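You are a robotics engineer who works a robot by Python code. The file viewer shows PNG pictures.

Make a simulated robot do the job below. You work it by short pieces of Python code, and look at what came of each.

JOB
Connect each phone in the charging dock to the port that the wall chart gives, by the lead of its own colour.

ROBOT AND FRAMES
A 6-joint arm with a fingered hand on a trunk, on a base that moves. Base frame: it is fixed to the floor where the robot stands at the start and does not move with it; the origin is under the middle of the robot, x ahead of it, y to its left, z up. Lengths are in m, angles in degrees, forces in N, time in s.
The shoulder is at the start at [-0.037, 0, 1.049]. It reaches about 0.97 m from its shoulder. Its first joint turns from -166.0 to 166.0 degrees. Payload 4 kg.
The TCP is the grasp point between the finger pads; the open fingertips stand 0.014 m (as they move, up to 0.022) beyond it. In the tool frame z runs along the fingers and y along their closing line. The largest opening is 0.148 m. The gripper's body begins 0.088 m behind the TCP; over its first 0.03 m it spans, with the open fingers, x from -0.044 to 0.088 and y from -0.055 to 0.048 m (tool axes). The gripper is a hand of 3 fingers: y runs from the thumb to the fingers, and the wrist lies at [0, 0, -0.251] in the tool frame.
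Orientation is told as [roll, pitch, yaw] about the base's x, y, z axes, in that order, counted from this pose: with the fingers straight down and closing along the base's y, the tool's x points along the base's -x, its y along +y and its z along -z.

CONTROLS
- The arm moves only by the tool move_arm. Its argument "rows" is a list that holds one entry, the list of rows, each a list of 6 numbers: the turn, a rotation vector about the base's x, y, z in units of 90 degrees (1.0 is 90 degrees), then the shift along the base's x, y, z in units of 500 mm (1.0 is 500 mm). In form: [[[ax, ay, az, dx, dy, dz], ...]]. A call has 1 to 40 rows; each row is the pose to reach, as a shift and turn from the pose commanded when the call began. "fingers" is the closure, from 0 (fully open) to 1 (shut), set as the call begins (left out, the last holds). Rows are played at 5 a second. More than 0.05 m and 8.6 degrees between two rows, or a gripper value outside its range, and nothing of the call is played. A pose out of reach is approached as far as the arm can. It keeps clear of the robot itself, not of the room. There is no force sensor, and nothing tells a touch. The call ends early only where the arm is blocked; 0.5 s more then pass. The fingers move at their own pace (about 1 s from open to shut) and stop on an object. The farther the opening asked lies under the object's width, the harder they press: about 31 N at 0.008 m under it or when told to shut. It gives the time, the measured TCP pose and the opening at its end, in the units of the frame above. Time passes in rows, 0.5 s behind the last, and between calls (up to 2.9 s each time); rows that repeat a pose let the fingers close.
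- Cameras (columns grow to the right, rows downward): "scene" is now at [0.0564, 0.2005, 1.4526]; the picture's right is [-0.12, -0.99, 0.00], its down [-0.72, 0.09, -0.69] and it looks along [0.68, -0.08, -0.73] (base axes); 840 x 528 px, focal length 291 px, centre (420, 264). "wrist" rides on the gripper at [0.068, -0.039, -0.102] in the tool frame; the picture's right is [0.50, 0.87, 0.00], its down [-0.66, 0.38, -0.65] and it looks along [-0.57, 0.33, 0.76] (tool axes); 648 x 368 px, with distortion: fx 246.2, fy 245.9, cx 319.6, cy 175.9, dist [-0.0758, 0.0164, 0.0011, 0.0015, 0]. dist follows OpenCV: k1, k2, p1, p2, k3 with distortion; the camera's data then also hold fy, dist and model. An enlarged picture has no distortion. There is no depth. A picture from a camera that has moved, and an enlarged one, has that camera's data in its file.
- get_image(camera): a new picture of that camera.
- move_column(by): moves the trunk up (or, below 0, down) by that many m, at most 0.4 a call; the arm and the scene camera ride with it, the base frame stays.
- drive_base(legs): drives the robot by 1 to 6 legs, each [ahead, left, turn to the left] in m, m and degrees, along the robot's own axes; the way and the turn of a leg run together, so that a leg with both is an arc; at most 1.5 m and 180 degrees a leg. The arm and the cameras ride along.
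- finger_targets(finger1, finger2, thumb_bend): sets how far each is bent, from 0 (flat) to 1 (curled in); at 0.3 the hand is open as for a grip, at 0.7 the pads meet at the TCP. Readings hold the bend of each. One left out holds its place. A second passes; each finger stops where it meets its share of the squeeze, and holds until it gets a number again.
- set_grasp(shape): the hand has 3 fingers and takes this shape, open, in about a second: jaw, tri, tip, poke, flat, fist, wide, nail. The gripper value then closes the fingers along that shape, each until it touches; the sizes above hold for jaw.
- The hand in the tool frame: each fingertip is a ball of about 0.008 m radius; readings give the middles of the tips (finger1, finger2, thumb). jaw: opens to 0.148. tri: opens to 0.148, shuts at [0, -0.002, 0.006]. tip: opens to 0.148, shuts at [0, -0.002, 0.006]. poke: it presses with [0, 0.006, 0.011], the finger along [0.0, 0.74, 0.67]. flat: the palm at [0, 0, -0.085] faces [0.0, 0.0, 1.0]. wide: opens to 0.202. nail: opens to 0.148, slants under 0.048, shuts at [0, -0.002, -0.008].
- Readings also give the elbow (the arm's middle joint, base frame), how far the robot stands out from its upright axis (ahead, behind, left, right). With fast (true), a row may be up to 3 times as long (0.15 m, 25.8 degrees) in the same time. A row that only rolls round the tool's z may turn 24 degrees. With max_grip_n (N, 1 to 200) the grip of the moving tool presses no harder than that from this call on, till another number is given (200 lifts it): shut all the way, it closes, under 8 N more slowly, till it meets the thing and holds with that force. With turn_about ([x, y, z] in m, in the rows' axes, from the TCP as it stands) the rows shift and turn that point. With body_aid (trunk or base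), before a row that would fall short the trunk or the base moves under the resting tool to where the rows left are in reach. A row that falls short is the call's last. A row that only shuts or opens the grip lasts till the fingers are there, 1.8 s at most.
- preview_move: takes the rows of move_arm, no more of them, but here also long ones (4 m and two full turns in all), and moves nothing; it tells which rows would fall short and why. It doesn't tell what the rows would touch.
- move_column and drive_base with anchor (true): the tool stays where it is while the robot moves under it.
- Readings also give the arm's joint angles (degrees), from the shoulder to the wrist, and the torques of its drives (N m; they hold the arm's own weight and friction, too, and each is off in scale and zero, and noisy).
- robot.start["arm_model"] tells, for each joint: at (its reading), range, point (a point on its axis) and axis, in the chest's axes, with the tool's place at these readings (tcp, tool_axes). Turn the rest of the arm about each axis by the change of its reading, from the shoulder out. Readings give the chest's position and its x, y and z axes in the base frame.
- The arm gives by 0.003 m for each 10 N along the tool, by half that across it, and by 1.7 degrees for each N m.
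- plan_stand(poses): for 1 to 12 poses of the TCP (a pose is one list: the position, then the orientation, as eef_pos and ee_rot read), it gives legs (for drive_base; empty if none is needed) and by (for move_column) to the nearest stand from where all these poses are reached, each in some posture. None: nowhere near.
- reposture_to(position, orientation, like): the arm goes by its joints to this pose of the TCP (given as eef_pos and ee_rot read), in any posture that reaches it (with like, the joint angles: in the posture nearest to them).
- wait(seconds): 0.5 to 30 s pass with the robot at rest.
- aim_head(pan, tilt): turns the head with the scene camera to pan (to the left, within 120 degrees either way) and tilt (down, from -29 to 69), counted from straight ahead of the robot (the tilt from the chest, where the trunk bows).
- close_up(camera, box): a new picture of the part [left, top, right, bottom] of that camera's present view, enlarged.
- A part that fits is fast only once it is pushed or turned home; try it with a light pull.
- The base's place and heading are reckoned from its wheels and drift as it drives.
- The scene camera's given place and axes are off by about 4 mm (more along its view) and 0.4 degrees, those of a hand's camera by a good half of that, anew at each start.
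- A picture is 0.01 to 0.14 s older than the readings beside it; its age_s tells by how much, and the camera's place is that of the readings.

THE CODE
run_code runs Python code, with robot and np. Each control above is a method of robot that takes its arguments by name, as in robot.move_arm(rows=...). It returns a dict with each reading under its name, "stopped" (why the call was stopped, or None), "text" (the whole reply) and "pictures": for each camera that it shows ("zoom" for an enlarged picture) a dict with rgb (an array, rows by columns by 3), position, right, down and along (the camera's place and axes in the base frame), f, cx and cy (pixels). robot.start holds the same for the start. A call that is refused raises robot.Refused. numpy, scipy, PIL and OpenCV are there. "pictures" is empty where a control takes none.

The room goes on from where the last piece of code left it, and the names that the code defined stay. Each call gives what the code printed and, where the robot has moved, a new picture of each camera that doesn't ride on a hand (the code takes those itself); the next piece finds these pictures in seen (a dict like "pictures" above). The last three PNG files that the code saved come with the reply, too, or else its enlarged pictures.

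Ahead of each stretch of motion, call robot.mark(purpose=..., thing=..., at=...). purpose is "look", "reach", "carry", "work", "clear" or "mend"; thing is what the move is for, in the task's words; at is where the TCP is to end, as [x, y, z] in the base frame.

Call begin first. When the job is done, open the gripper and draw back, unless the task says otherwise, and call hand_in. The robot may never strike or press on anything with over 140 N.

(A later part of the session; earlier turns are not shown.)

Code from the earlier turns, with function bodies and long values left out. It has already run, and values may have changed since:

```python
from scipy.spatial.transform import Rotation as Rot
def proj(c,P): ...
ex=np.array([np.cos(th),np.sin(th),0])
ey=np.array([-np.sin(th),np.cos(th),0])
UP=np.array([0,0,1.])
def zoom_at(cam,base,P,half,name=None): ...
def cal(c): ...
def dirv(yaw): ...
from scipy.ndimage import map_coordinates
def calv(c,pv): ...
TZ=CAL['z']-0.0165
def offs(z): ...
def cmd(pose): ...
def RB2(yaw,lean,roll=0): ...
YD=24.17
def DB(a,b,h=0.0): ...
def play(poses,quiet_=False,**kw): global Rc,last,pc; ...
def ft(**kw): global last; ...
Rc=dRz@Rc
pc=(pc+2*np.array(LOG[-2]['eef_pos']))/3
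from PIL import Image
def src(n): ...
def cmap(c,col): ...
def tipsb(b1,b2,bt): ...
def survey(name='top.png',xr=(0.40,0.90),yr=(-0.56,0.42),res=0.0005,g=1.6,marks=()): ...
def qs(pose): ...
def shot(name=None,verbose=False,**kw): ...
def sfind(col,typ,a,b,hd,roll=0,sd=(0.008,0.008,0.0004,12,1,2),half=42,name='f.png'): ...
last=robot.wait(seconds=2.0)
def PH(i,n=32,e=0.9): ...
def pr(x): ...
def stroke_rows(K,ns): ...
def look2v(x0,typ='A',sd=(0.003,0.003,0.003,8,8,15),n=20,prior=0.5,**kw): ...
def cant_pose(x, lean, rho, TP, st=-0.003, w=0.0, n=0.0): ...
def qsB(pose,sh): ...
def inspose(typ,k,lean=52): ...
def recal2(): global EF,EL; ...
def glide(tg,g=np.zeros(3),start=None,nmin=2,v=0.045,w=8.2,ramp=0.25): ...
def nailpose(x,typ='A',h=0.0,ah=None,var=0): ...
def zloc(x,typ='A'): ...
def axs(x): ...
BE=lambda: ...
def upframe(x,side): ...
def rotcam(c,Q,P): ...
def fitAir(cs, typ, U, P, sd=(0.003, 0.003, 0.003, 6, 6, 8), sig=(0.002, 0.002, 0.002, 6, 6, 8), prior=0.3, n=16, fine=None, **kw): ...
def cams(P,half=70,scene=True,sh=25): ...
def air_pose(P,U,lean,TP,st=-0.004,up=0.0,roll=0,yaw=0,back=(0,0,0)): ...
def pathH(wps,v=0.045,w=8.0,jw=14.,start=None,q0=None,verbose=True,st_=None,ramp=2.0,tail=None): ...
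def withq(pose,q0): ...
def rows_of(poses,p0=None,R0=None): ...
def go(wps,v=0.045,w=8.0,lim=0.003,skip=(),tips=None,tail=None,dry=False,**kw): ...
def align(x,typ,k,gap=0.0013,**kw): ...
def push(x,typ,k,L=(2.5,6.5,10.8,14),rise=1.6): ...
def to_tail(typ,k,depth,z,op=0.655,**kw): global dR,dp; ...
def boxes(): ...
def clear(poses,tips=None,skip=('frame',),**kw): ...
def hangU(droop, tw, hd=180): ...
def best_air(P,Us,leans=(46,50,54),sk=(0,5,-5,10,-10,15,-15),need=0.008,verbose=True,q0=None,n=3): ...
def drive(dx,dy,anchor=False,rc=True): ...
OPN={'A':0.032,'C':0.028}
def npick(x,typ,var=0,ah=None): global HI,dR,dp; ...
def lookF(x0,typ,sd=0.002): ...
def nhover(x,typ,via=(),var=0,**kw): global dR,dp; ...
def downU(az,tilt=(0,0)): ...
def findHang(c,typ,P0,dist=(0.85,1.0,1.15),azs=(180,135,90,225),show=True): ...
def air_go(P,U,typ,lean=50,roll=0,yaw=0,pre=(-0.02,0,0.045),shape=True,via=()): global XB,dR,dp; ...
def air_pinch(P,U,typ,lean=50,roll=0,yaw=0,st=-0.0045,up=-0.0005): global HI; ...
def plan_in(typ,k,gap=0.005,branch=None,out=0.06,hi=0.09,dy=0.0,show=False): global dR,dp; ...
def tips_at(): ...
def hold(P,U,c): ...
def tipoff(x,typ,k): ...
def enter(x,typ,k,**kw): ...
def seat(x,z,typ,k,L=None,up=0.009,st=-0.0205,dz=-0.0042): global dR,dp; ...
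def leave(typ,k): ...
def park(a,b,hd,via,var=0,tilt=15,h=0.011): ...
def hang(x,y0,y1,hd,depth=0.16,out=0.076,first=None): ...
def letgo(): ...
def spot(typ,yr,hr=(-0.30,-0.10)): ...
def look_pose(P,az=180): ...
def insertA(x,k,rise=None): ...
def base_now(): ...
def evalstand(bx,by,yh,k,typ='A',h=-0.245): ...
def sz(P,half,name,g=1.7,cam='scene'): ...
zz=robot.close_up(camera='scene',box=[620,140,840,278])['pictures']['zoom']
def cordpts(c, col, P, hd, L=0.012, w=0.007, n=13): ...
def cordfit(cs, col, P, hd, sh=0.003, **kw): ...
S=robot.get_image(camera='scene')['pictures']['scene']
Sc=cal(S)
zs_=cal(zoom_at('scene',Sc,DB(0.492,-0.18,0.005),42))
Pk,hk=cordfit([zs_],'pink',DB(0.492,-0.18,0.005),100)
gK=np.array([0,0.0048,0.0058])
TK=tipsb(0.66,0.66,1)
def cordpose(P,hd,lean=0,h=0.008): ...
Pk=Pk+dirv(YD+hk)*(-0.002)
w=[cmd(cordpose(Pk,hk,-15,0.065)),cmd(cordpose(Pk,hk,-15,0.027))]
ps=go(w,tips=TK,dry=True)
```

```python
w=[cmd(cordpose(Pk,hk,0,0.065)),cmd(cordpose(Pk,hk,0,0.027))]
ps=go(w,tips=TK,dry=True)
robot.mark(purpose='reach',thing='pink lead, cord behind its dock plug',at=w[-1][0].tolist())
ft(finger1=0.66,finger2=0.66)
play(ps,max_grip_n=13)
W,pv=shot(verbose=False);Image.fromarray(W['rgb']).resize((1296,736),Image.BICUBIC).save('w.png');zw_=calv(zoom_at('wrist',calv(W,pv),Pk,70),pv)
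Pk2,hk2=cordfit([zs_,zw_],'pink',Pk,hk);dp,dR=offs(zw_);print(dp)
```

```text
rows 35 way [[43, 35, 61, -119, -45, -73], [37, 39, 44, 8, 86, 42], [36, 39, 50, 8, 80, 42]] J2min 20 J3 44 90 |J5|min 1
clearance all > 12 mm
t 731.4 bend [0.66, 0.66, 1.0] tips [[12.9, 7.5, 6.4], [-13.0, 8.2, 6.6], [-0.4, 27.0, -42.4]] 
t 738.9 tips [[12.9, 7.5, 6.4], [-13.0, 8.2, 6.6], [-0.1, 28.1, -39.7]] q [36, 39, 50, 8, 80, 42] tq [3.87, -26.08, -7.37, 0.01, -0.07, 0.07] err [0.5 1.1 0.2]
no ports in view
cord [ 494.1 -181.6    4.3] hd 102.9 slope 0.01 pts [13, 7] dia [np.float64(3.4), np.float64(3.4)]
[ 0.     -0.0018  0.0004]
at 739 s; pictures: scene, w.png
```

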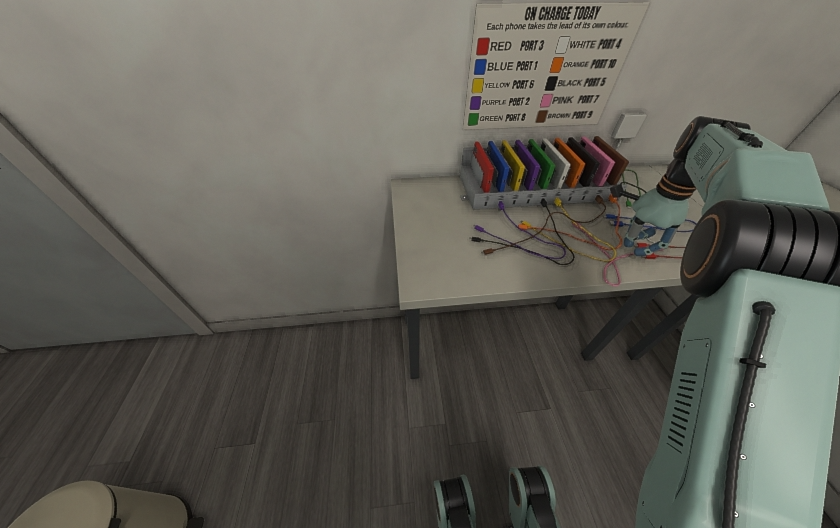

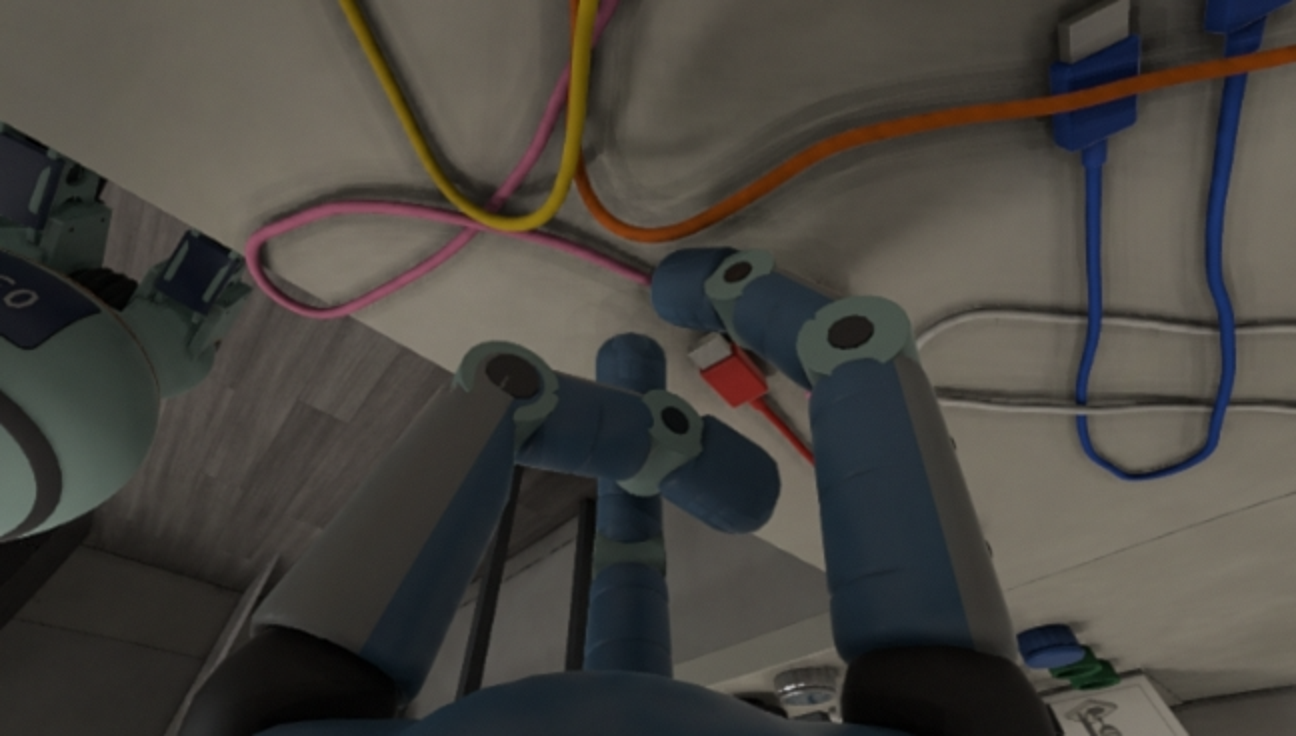

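```python
tg=cmd(cordpose(Pk2,hk2,0,0.0076));play(glide(tg,nmin=3))
ft(finger1=0.70,finger2=0.70)
robot.mark(purpose='carry',thing='pink lead, by its cord',at=(tg[0]+UP*0.03).tolist())
play([(tg[0]+UP*h,tg[1]) for h in(0.004,0.014,0.028)])
cs=cams(Pk2+UP*0.028,half=70,scene=False);Image.fromarray(np.clip(cs[0]['rgb']*1.8,0,255).astype(np.uint8)).resize((1296,744),Image.BICUBIC).save('f.png')
```

```text
t 740.0 tips [[13.7, 8.3, 5.1], [-13.1, 6.2, 5.2], [0.3, 27.7, -37.5]] q [36, 39, 52, 8, 78, 40] tq [3.92, -23.07, -5.64, 0.15, 0.09, 0.08] err [1.3 1.5 1.3]
t 740.9 bend [0.7, 0.7, 1.0] tips [[6.8, 4.1, 5.8], [-6.1, 4.0, 6.9], [0.3, 27.7, -37.5]] 
t 742.0 tips [[6.9, 3.4, 5.4], [-6.1, 4.0, 6.9], [0.3, 27.6, -41.3]] q [36, 39, 48, 8, 82, 40] tq [3.94, -24.97, -7.9, 0.13, 0.09, 0.08] err [0.7 1.2 0.7]
no ports in view
at 742 s; pictures: scene, w.png, f.png
```

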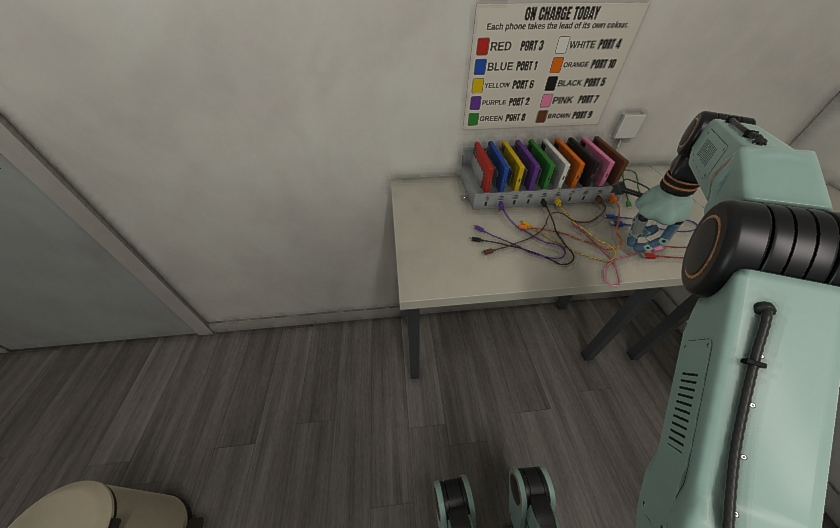

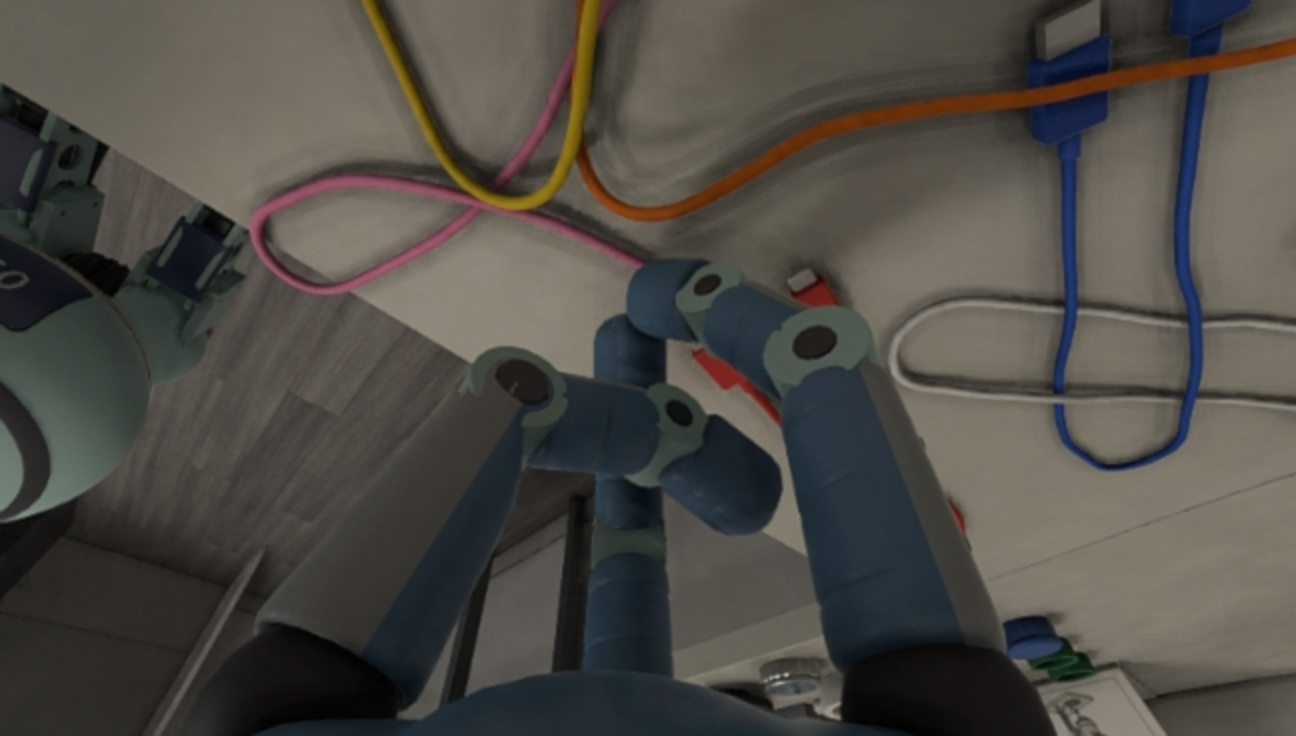

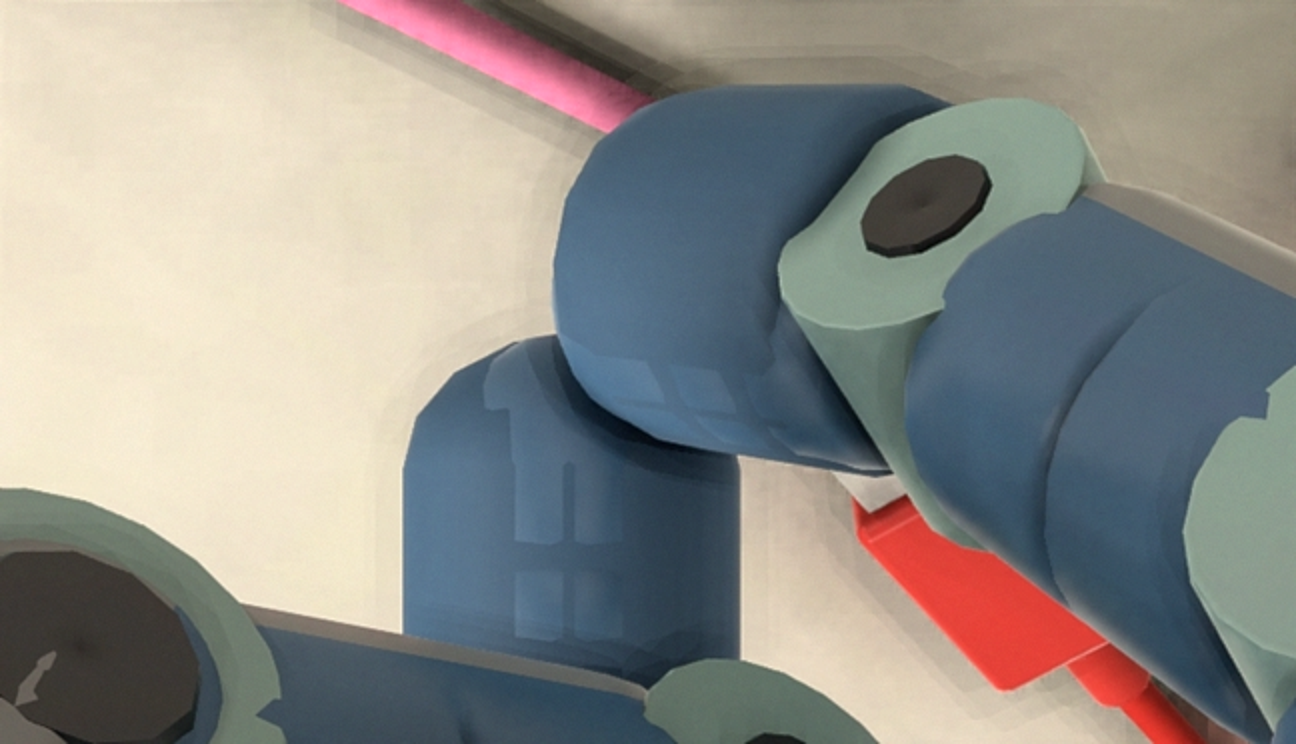

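```python
robot.mark(purpose='reach',thing='red lead, cord under the pink plug',at=DB(0.49,-0.315,0.04).tolist())
drive(0.015,-0.135);recal2()
im=survey('top.png',xr=(0.40,0.75),yr=(-0.52,-0.05),res=0.00035)
W=robot.get_image(camera='wrist')['pictures']['wrist'];Image.fromarray(np.clip(W['rgb']*1.5,0,255).astype(np.uint8)).resize((1296,736),Image.BICUBIC).save('w.png')
print(BE()@(pc-[0,0,TZ]))
```

```text
t 743.9 None base [-0.0415, 0.033, 25.4] q [36, 39, 48, 8, 82, 40]
base at -0.024 0.047
n 15 d ex mm 0.96 d ey mm 1.63 yaw deg 0.121 sd [0.284  0.1783]
recal n 15 YD 24.859 D0 0.7204 L0 0.1188
[ 0.5095 -0.3124  0.0422]
at 744 s; pictures: scene, top.png, w.png
```

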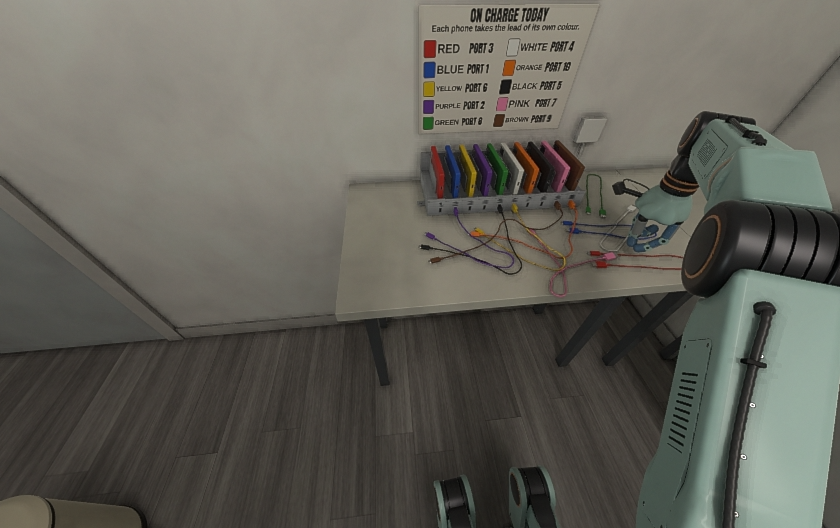

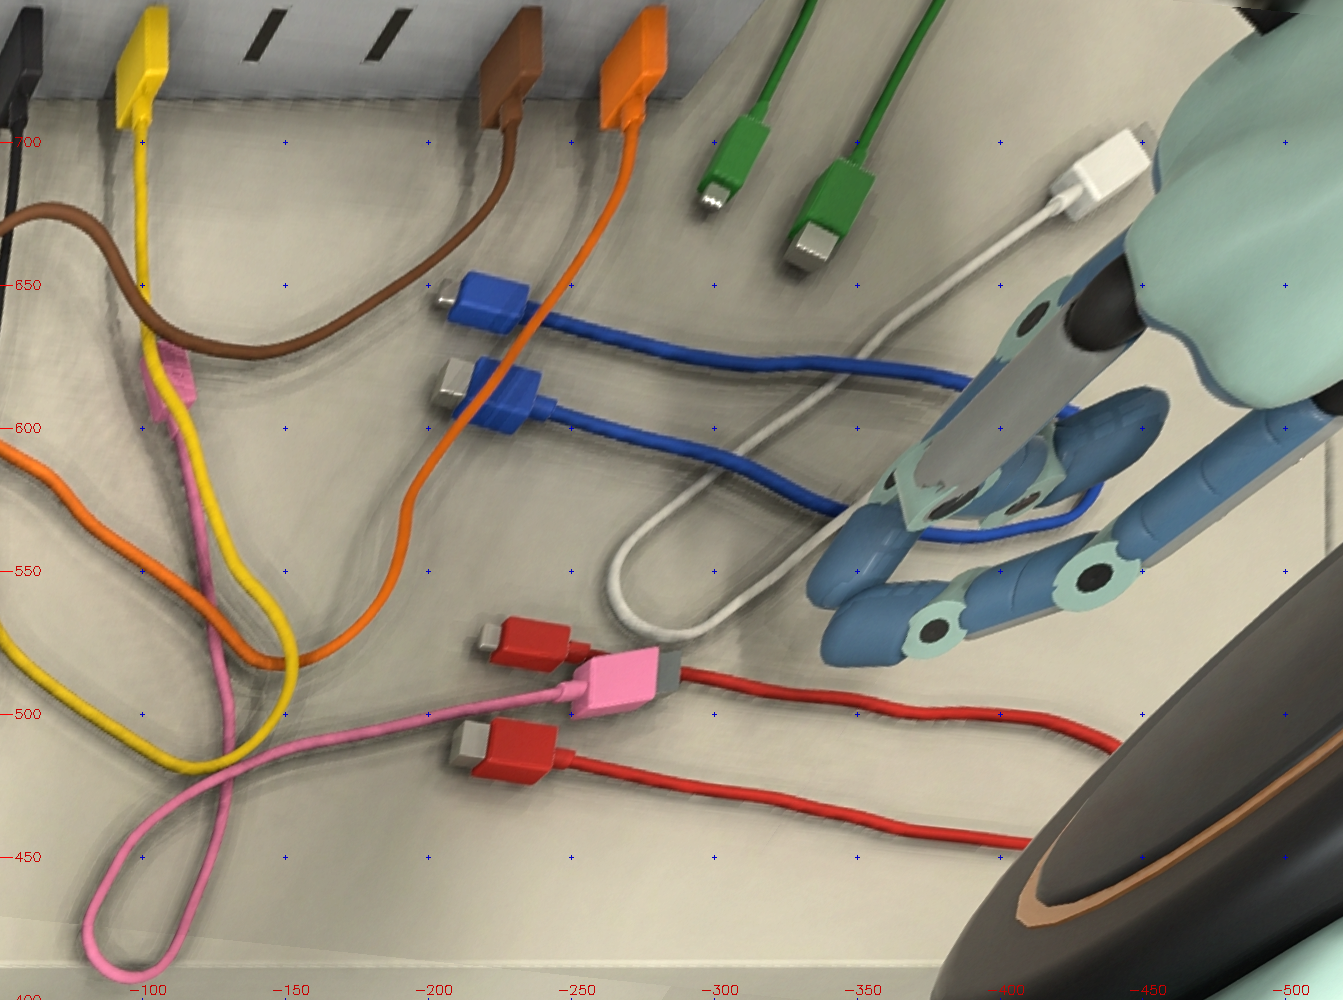

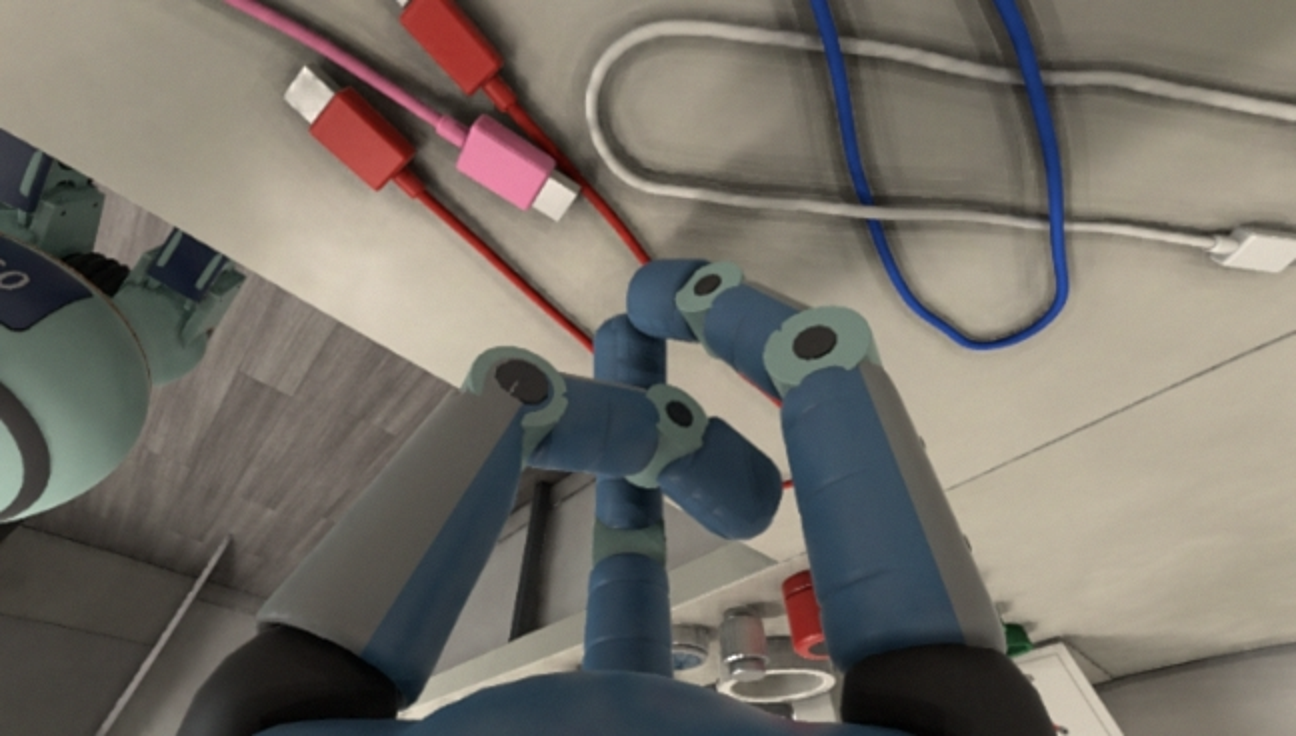

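```python
W,pv=shot(verbose=False);dp,dR=offs(calv(W,pv));print(dp)
def sweep(pts,hd,h=0.0090,lean=0,up=0.035,back=0.003,v=0.014,via=(),end=True):
    # closed fingertips go down at pts[0], along pts, and up again
    Ps=[cmd(cordpose(DB(*p),hd,lean,h)) for p in pts];a=cmd(cordpose(DB(*pts[0]),hd,lean,h+0.018));ps=[]
    if via or np.degrees(Rot.from_matrix(a[1]@Rc.T).magnitude())>10 or np.linalg.norm(a[0]-pc)>0.06: ps=go(list(via)+[a,Ps[0]],dry=True,tips=np.array(last['fingertips']),tail=3)
    else: ps=glide(a,nmin=1,v=0.025)+[((a[0]+2*Ps[0][0])/3,a[1]),Ps[0]]
    for A_,B_ in zip(Ps,Ps[1:]):
        n=max(2,int(np.ceil(np.linalg.norm(B_[0]-A_[0])/v)));ps+=[(A_[0]+(B_[0]-A_[0])*(i+1)/n,B_[1]) for i in range(n)]
    d=Ps[-1][0]-Ps[-2][0];d/=np.linalg.norm(d)
    if end: ps+=[(Ps[-1][0]-d*back+UP*0.003,Ps[-1][1]),(Ps[-1][0]-d*back*2+UP*0.016,Ps[-1][1]),(Ps[-1][0]-d*back*3+UP*up,Ps[-1][1])]
    clear(ps,np.array(last['fingertips']));t=robot.preview_move(rows=[rows_of(ps[:40])])['text'];assert 'every row' in t,t
    return ps
ps=sweep([(0.493,-0.305),(0.536,-0.305)],103)
robot.mark(purpose='work',thing='red lead, push its cord out from under the pink plug',at=DB(0.536,-0.305,0.015).tolist());play(ps)
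im=survey('top.png',xr=(0.40,0.75),yr=(-0.52,-0.05),res=0.00035)
W=robot.get_image(camera='wrist')['pictures']['wrist'];Image.fromarray(np.clip(W['rgb']*1.5,0,255).astype(np.uint8)).resize((1296,736),Image.BICUBIC).save('w.png')
```

```text
no ports in view
[-0.0002 -0.0014  0.0005]
clearance {'table': (0.4, 'F2tip', 2)}
t 747.0 tips [[7.2, 4.2, 5.1], [-6.1, 4.0, 6.9], [0.5, 26.1, -41.3]] q [35, 41, 43, 8, 85, 42] tq [4.03, -25.82, -7.75, 0.13, 0.05, 0.1] err [ 0.3 -1.  -0.5]
at 747 s; pictures: scene, top.png, w.png
```

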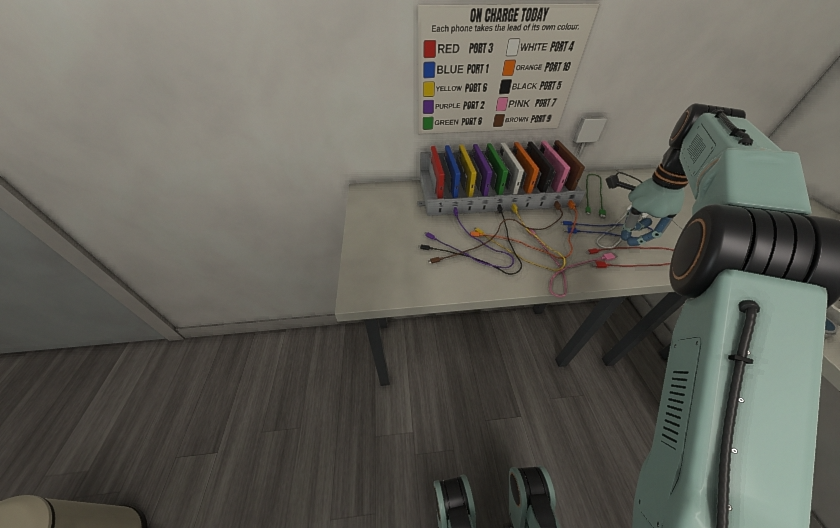

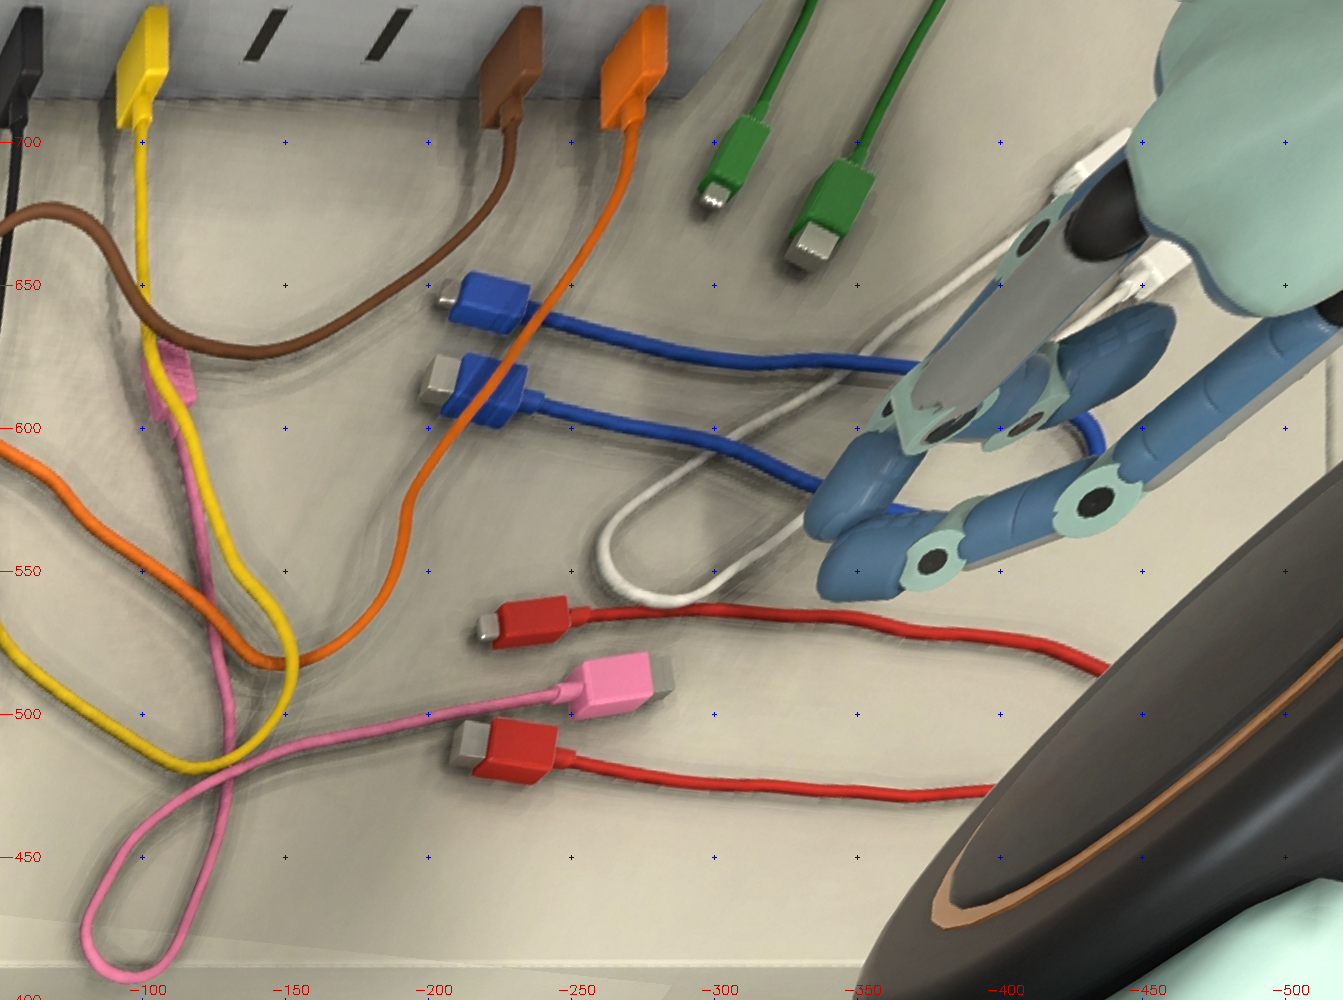

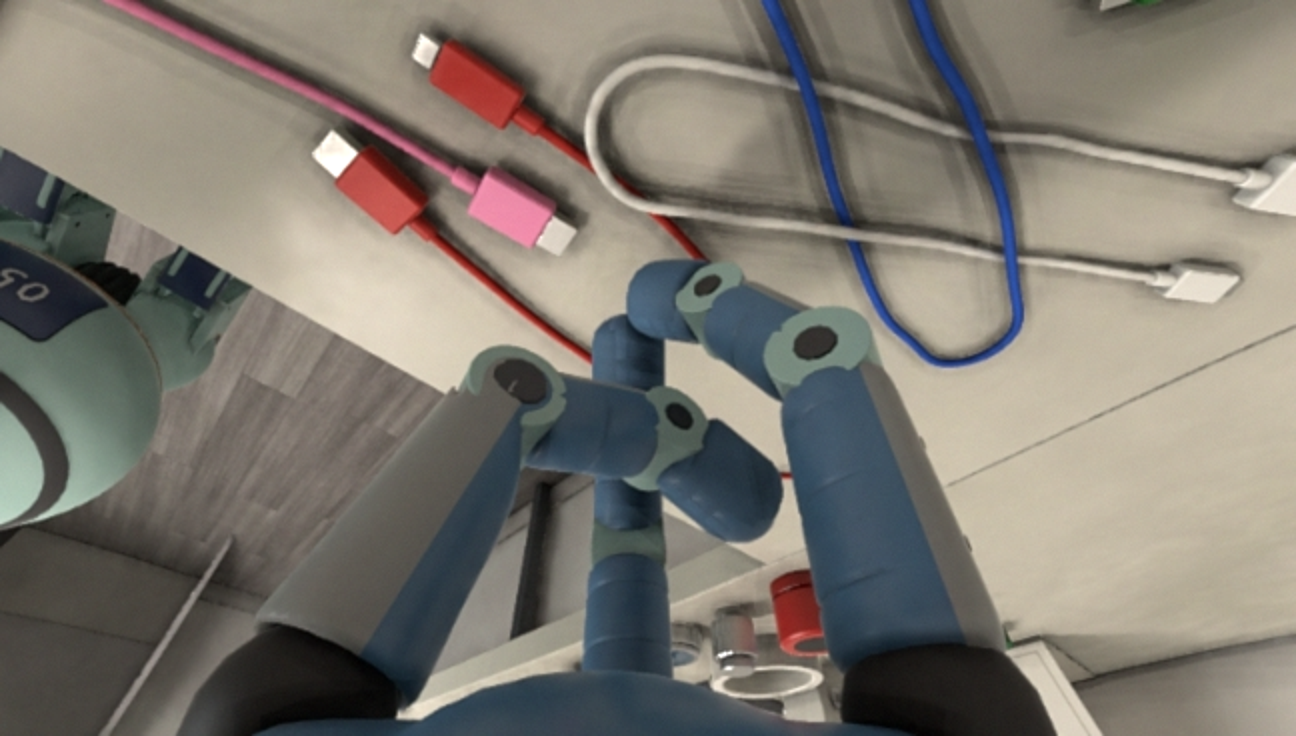

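```python
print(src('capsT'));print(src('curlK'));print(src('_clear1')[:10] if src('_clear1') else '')
CUR='pink';xp=sfind('pink','A',0.510,-0.266,-84)
```

```text
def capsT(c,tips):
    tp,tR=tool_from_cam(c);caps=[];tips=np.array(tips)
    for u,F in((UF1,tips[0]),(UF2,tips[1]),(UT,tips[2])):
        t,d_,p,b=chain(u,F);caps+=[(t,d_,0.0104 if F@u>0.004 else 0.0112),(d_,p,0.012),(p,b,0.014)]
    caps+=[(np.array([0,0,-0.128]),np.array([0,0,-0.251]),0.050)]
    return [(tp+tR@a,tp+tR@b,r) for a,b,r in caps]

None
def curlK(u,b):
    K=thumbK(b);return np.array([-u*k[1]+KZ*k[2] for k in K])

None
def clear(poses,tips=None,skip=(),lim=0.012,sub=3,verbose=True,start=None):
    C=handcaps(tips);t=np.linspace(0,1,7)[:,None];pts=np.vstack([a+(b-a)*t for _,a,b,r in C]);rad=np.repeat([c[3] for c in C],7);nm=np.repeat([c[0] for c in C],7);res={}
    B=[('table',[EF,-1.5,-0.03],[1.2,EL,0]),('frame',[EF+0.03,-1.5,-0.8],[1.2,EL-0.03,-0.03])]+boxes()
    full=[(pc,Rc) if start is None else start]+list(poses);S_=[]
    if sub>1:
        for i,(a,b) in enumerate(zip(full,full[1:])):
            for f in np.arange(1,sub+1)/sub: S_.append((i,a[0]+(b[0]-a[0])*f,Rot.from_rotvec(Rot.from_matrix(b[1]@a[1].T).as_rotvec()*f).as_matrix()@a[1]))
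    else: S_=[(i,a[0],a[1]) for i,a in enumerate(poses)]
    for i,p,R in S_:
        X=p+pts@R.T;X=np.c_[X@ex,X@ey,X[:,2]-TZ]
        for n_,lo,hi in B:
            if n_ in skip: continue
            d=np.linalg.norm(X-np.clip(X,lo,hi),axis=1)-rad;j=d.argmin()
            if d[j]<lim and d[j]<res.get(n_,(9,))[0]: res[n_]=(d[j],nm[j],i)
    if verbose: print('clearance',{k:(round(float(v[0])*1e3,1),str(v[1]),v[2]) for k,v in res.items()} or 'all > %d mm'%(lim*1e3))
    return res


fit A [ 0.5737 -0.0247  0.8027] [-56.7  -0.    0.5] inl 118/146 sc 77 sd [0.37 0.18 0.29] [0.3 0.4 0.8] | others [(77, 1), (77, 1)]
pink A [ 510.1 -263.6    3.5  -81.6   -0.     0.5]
at 747 s; pictures: f.png
```

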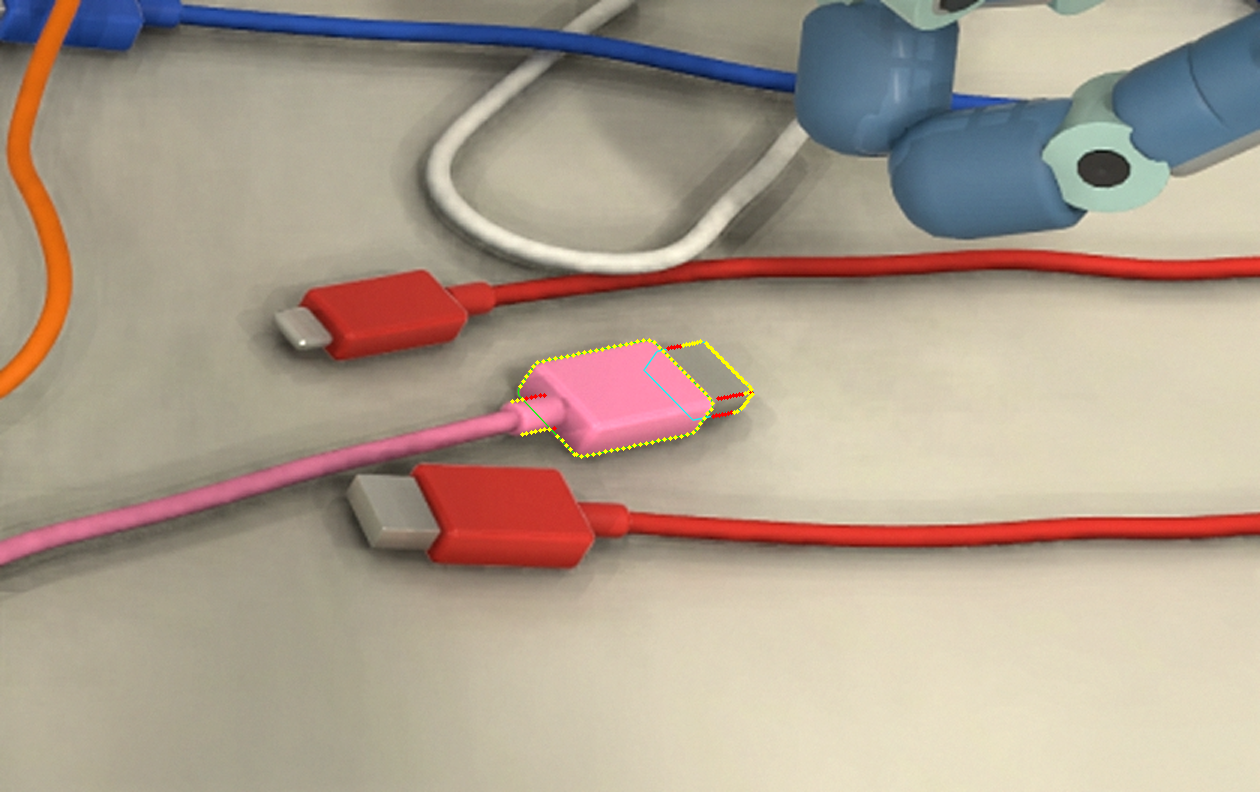

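```python
ps=sweep([(0.5165,-0.233),(0.545,-0.235)],14,h=0.0102)
robot.mark(purpose='work',thing='red lead, push its phone plug aside to make room',at=DB(0.545,-0.235,0.015).tolist());play(ps)
im=survey('top.png',xr=(0.40,0.75),yr=(-0.52,-0.05),res=0.00035)
W=robot.get_image(camera='wrist')['pictures']['wrist'];Image.fromarray(np.clip(W['rgb']*1.5,0,255).astype(np.uint8)).resize((1296,736),Image.BICUBIC).save('w.png')
```

```text
rows 15 way [[35, 41, 42, 8, 86, 43], [29, 32, 61, 7, 75, 136], [29, 32, 63, 7, 73, 136]] J2min 32 J3 42 63 |J5|min 73
clearance {'table': (1.6, 'F2tip', 14)}
clearance {'table': (1.6, 'F2tip', 15)}
t 751.7 tips [[7.2, 4.2, 5.1], [-6.1, 4.0, 6.9], [-0.3, 27.7, -41.0]] q [29, 35, 52, 7, 81, 137] tq [3.47, -24.37, -8.03, 0.13, 0.08, 0.11] err [-0.1 -0.5 -0.5]
at 752 s; pictures: scene, top.png, w.png
```

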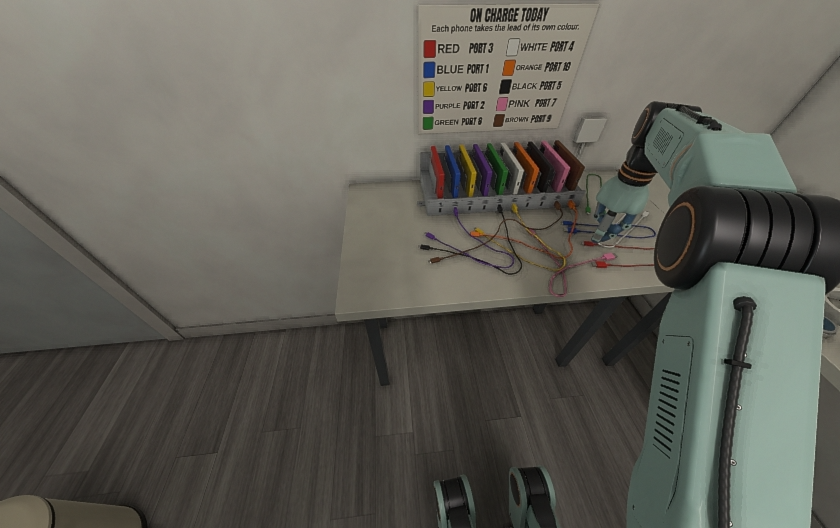

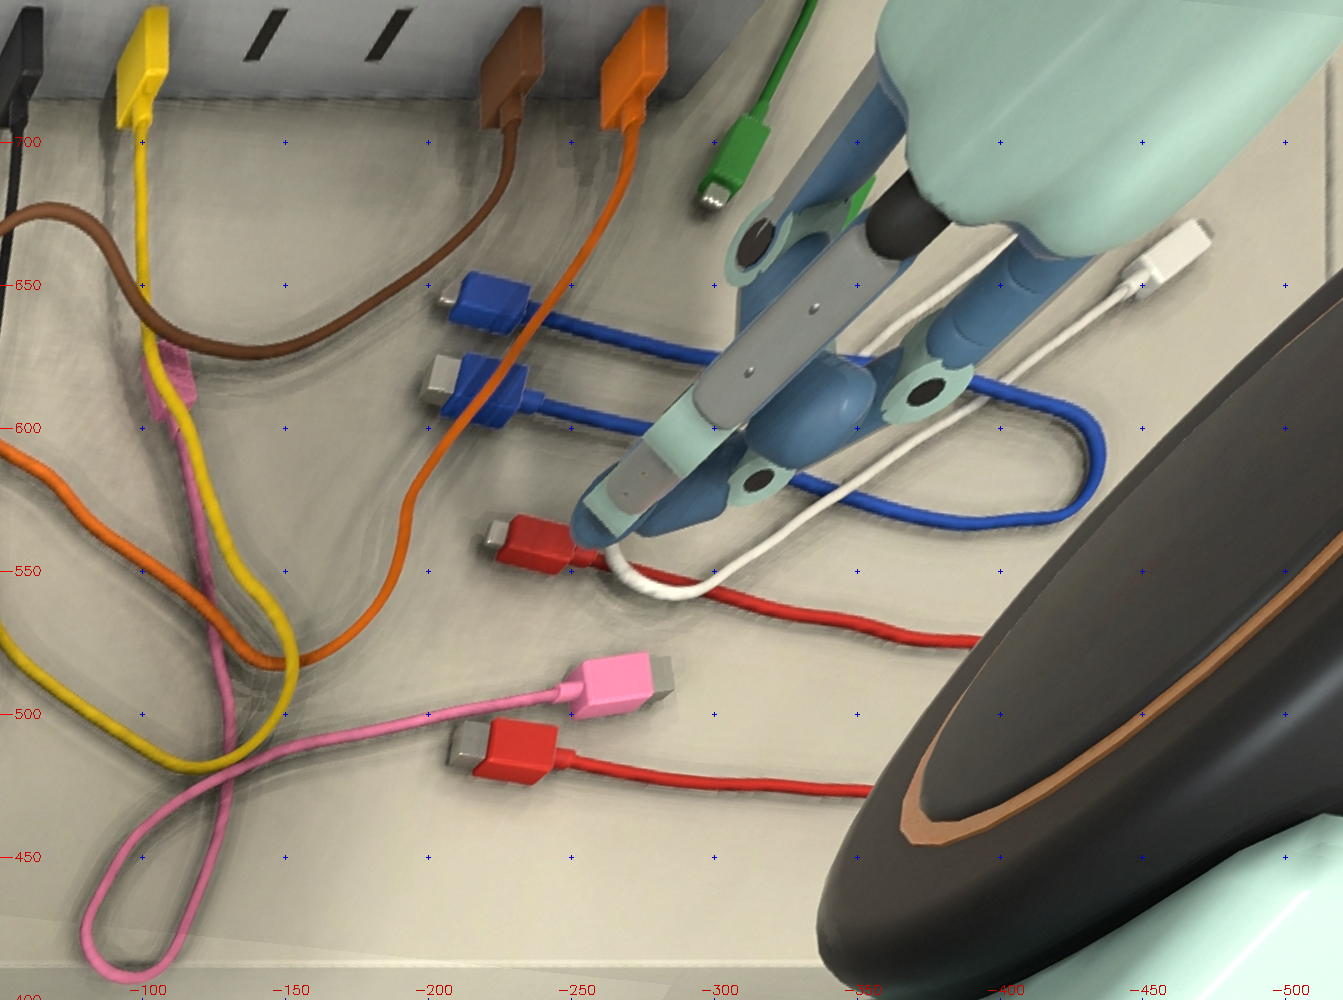

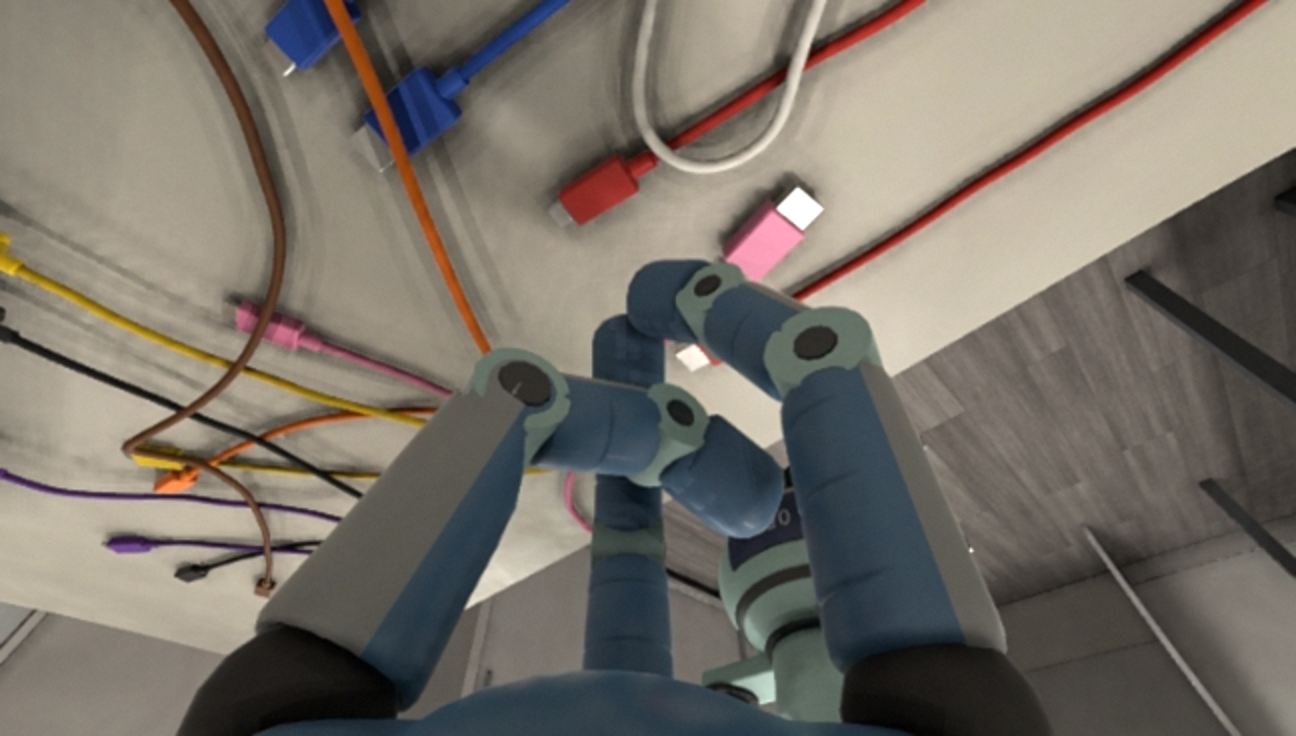

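```python
OPN['A']=0.027;OPN['C']=0.024
x,z=nhover(xp,'A',var=120)
```

```text
rows 6 way [[29, 35, 52, 7, 81, 137], [33, 34, 55, 8, 80, 108], [33, 35, 59, 8, 75, 108]] J2min 34 J3 52 59 |J5|min 75
clearance all > 12 mm
t 753.4 tips [[17.7, 10.9, -8.1], [-18.6, 10.5, -8.3], [-0.2, -21.8, -8.8]] q [33, 35, 59, 8, 74, 107] tq [4.48, -25.02, -7.69, 0.08, -0.06, 0.03] err [-1.1 -0.7 -0.7]
no ports in view
fitJ A [ 511.48 -265.16    3.94] [-81.6   0.9   0.4] inl ['130/148'] sd [0.07 0.04 0.09] [0.3 0.4 0.3]
  plug frame: L [ -2.4 -18.4  20.1] R [29.2 -0.5 19.2] heights L,R [23.9 23.6] hand [63.4  0.2  0. ]
  tips (along,left,up) F1,F2,T [[29.2, -0.7, 19.2], [-2.4, -18.5, 20.0], [-2.7, 18.6, 20.6]] heights [23.6 23.9 24.4] handB [38.5  0.2  0. ]
plug [ 511.5 -265.2    3.9  -81.6    0.9    0.4] bend [0.68, 0.68, 0.56]
at 753 s; pictures: scene, w.png, f.png
```

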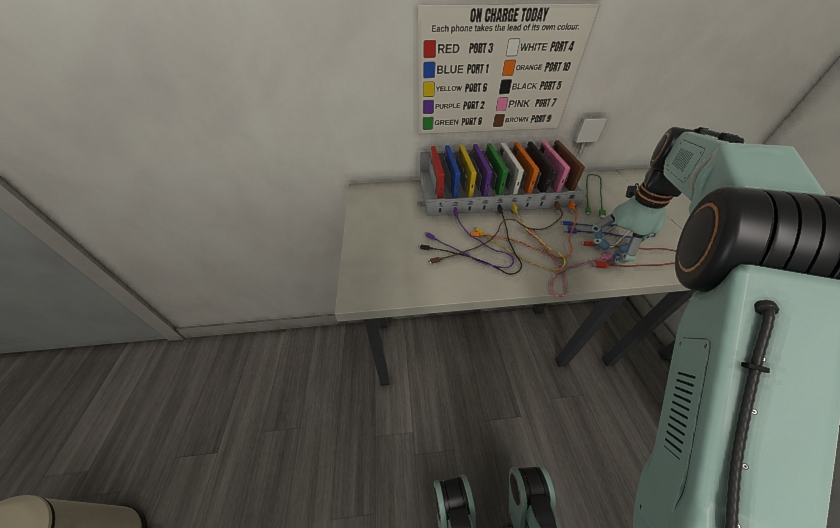

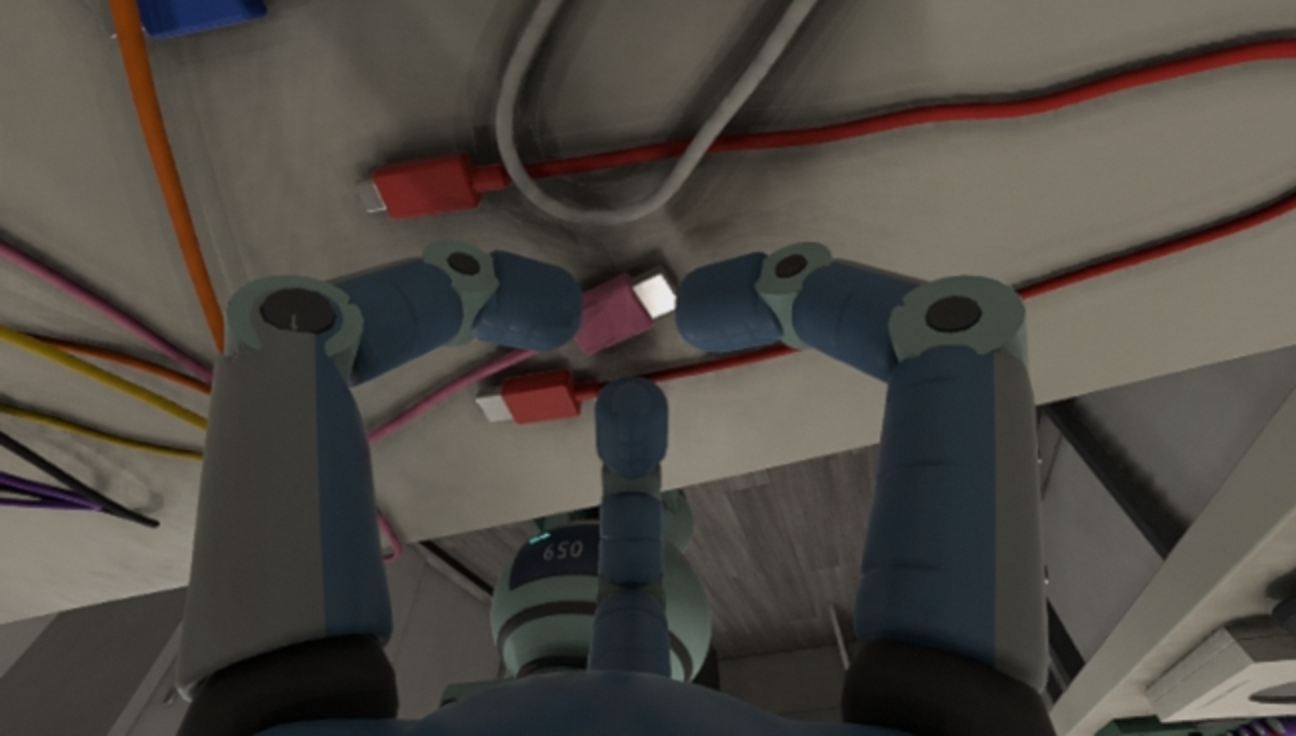

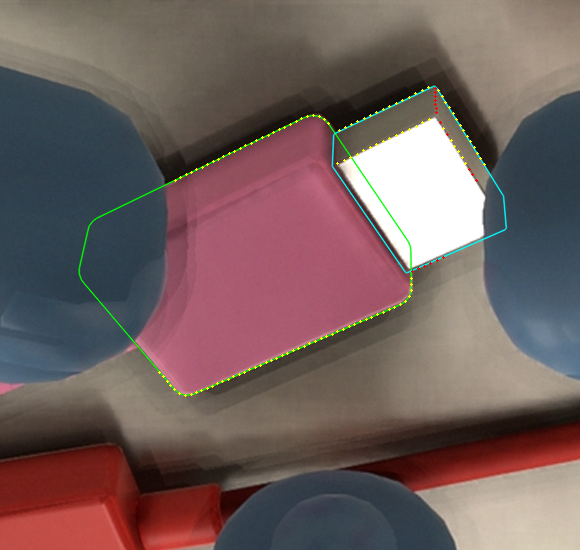

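```python
x,z=npick(x,'A',var=120,ah=0.0108)
```

```text
t 754.5 tips [[17.7, 10.9, -8.1], [-18.6, 10.5, -8.3], [-0.2, -21.8, -8.8]] q [33, 36, 60, 8, 72, 108] tq [4.14, -24.61, -7.27, 0.18, -0.05, 0.08] err [-0.1 -1.1 -0.5]
t 755.5 tips [[11.8, 7.1, -7.5], [-15.2, 9.4, -7.9], [0.1, -16.8, -8.8]] q [33, 36, 60, 8, 72, 108] tq [3.32, -24.21, -6.97, 0.15, -0.05, 0.13] err [-0.1 -0.4  0.5]
t 756.7 tips [[12.2, 6.4, -8.0], [-15.2, 9.4, -7.9], [0.1, -16.8, -8.8]] q [33, 35, 58, 7, 75, 108] tq [3.76, -24.21, -7.96, 0.12, 0.07, 0.14] err [ 1.4 -0.6  0.2]
no ports in view
fitJ A [ 510.6  -264.     22.83] [-82.3  -4.9   1.2] inl ['87/88'] sd [0.23 0.04 0.25] [0.4 0.7 0.6]
  plug frame: L [  3.9 -14.9   5.9] R [25.8  1.8  7.8] heights L,R [28.1 28.4] hand [63.3 -0.1 -0.4]
  tips (along,left,up) F1,F2,T [[25.8, 1.6, 7.8], [3.9, -15.0, 5.6], [3.5, 15.3, 6.6]] heights [28.4 28.1 29.1] handB [38.5 -0.1 -0.4]
plug [ 510.6 -264.    22.8  -82.3   -4.9    1.2] bend [0.72, 0.7, 0.59]
at 757 s; pictures: scene, w.png, f.png
```

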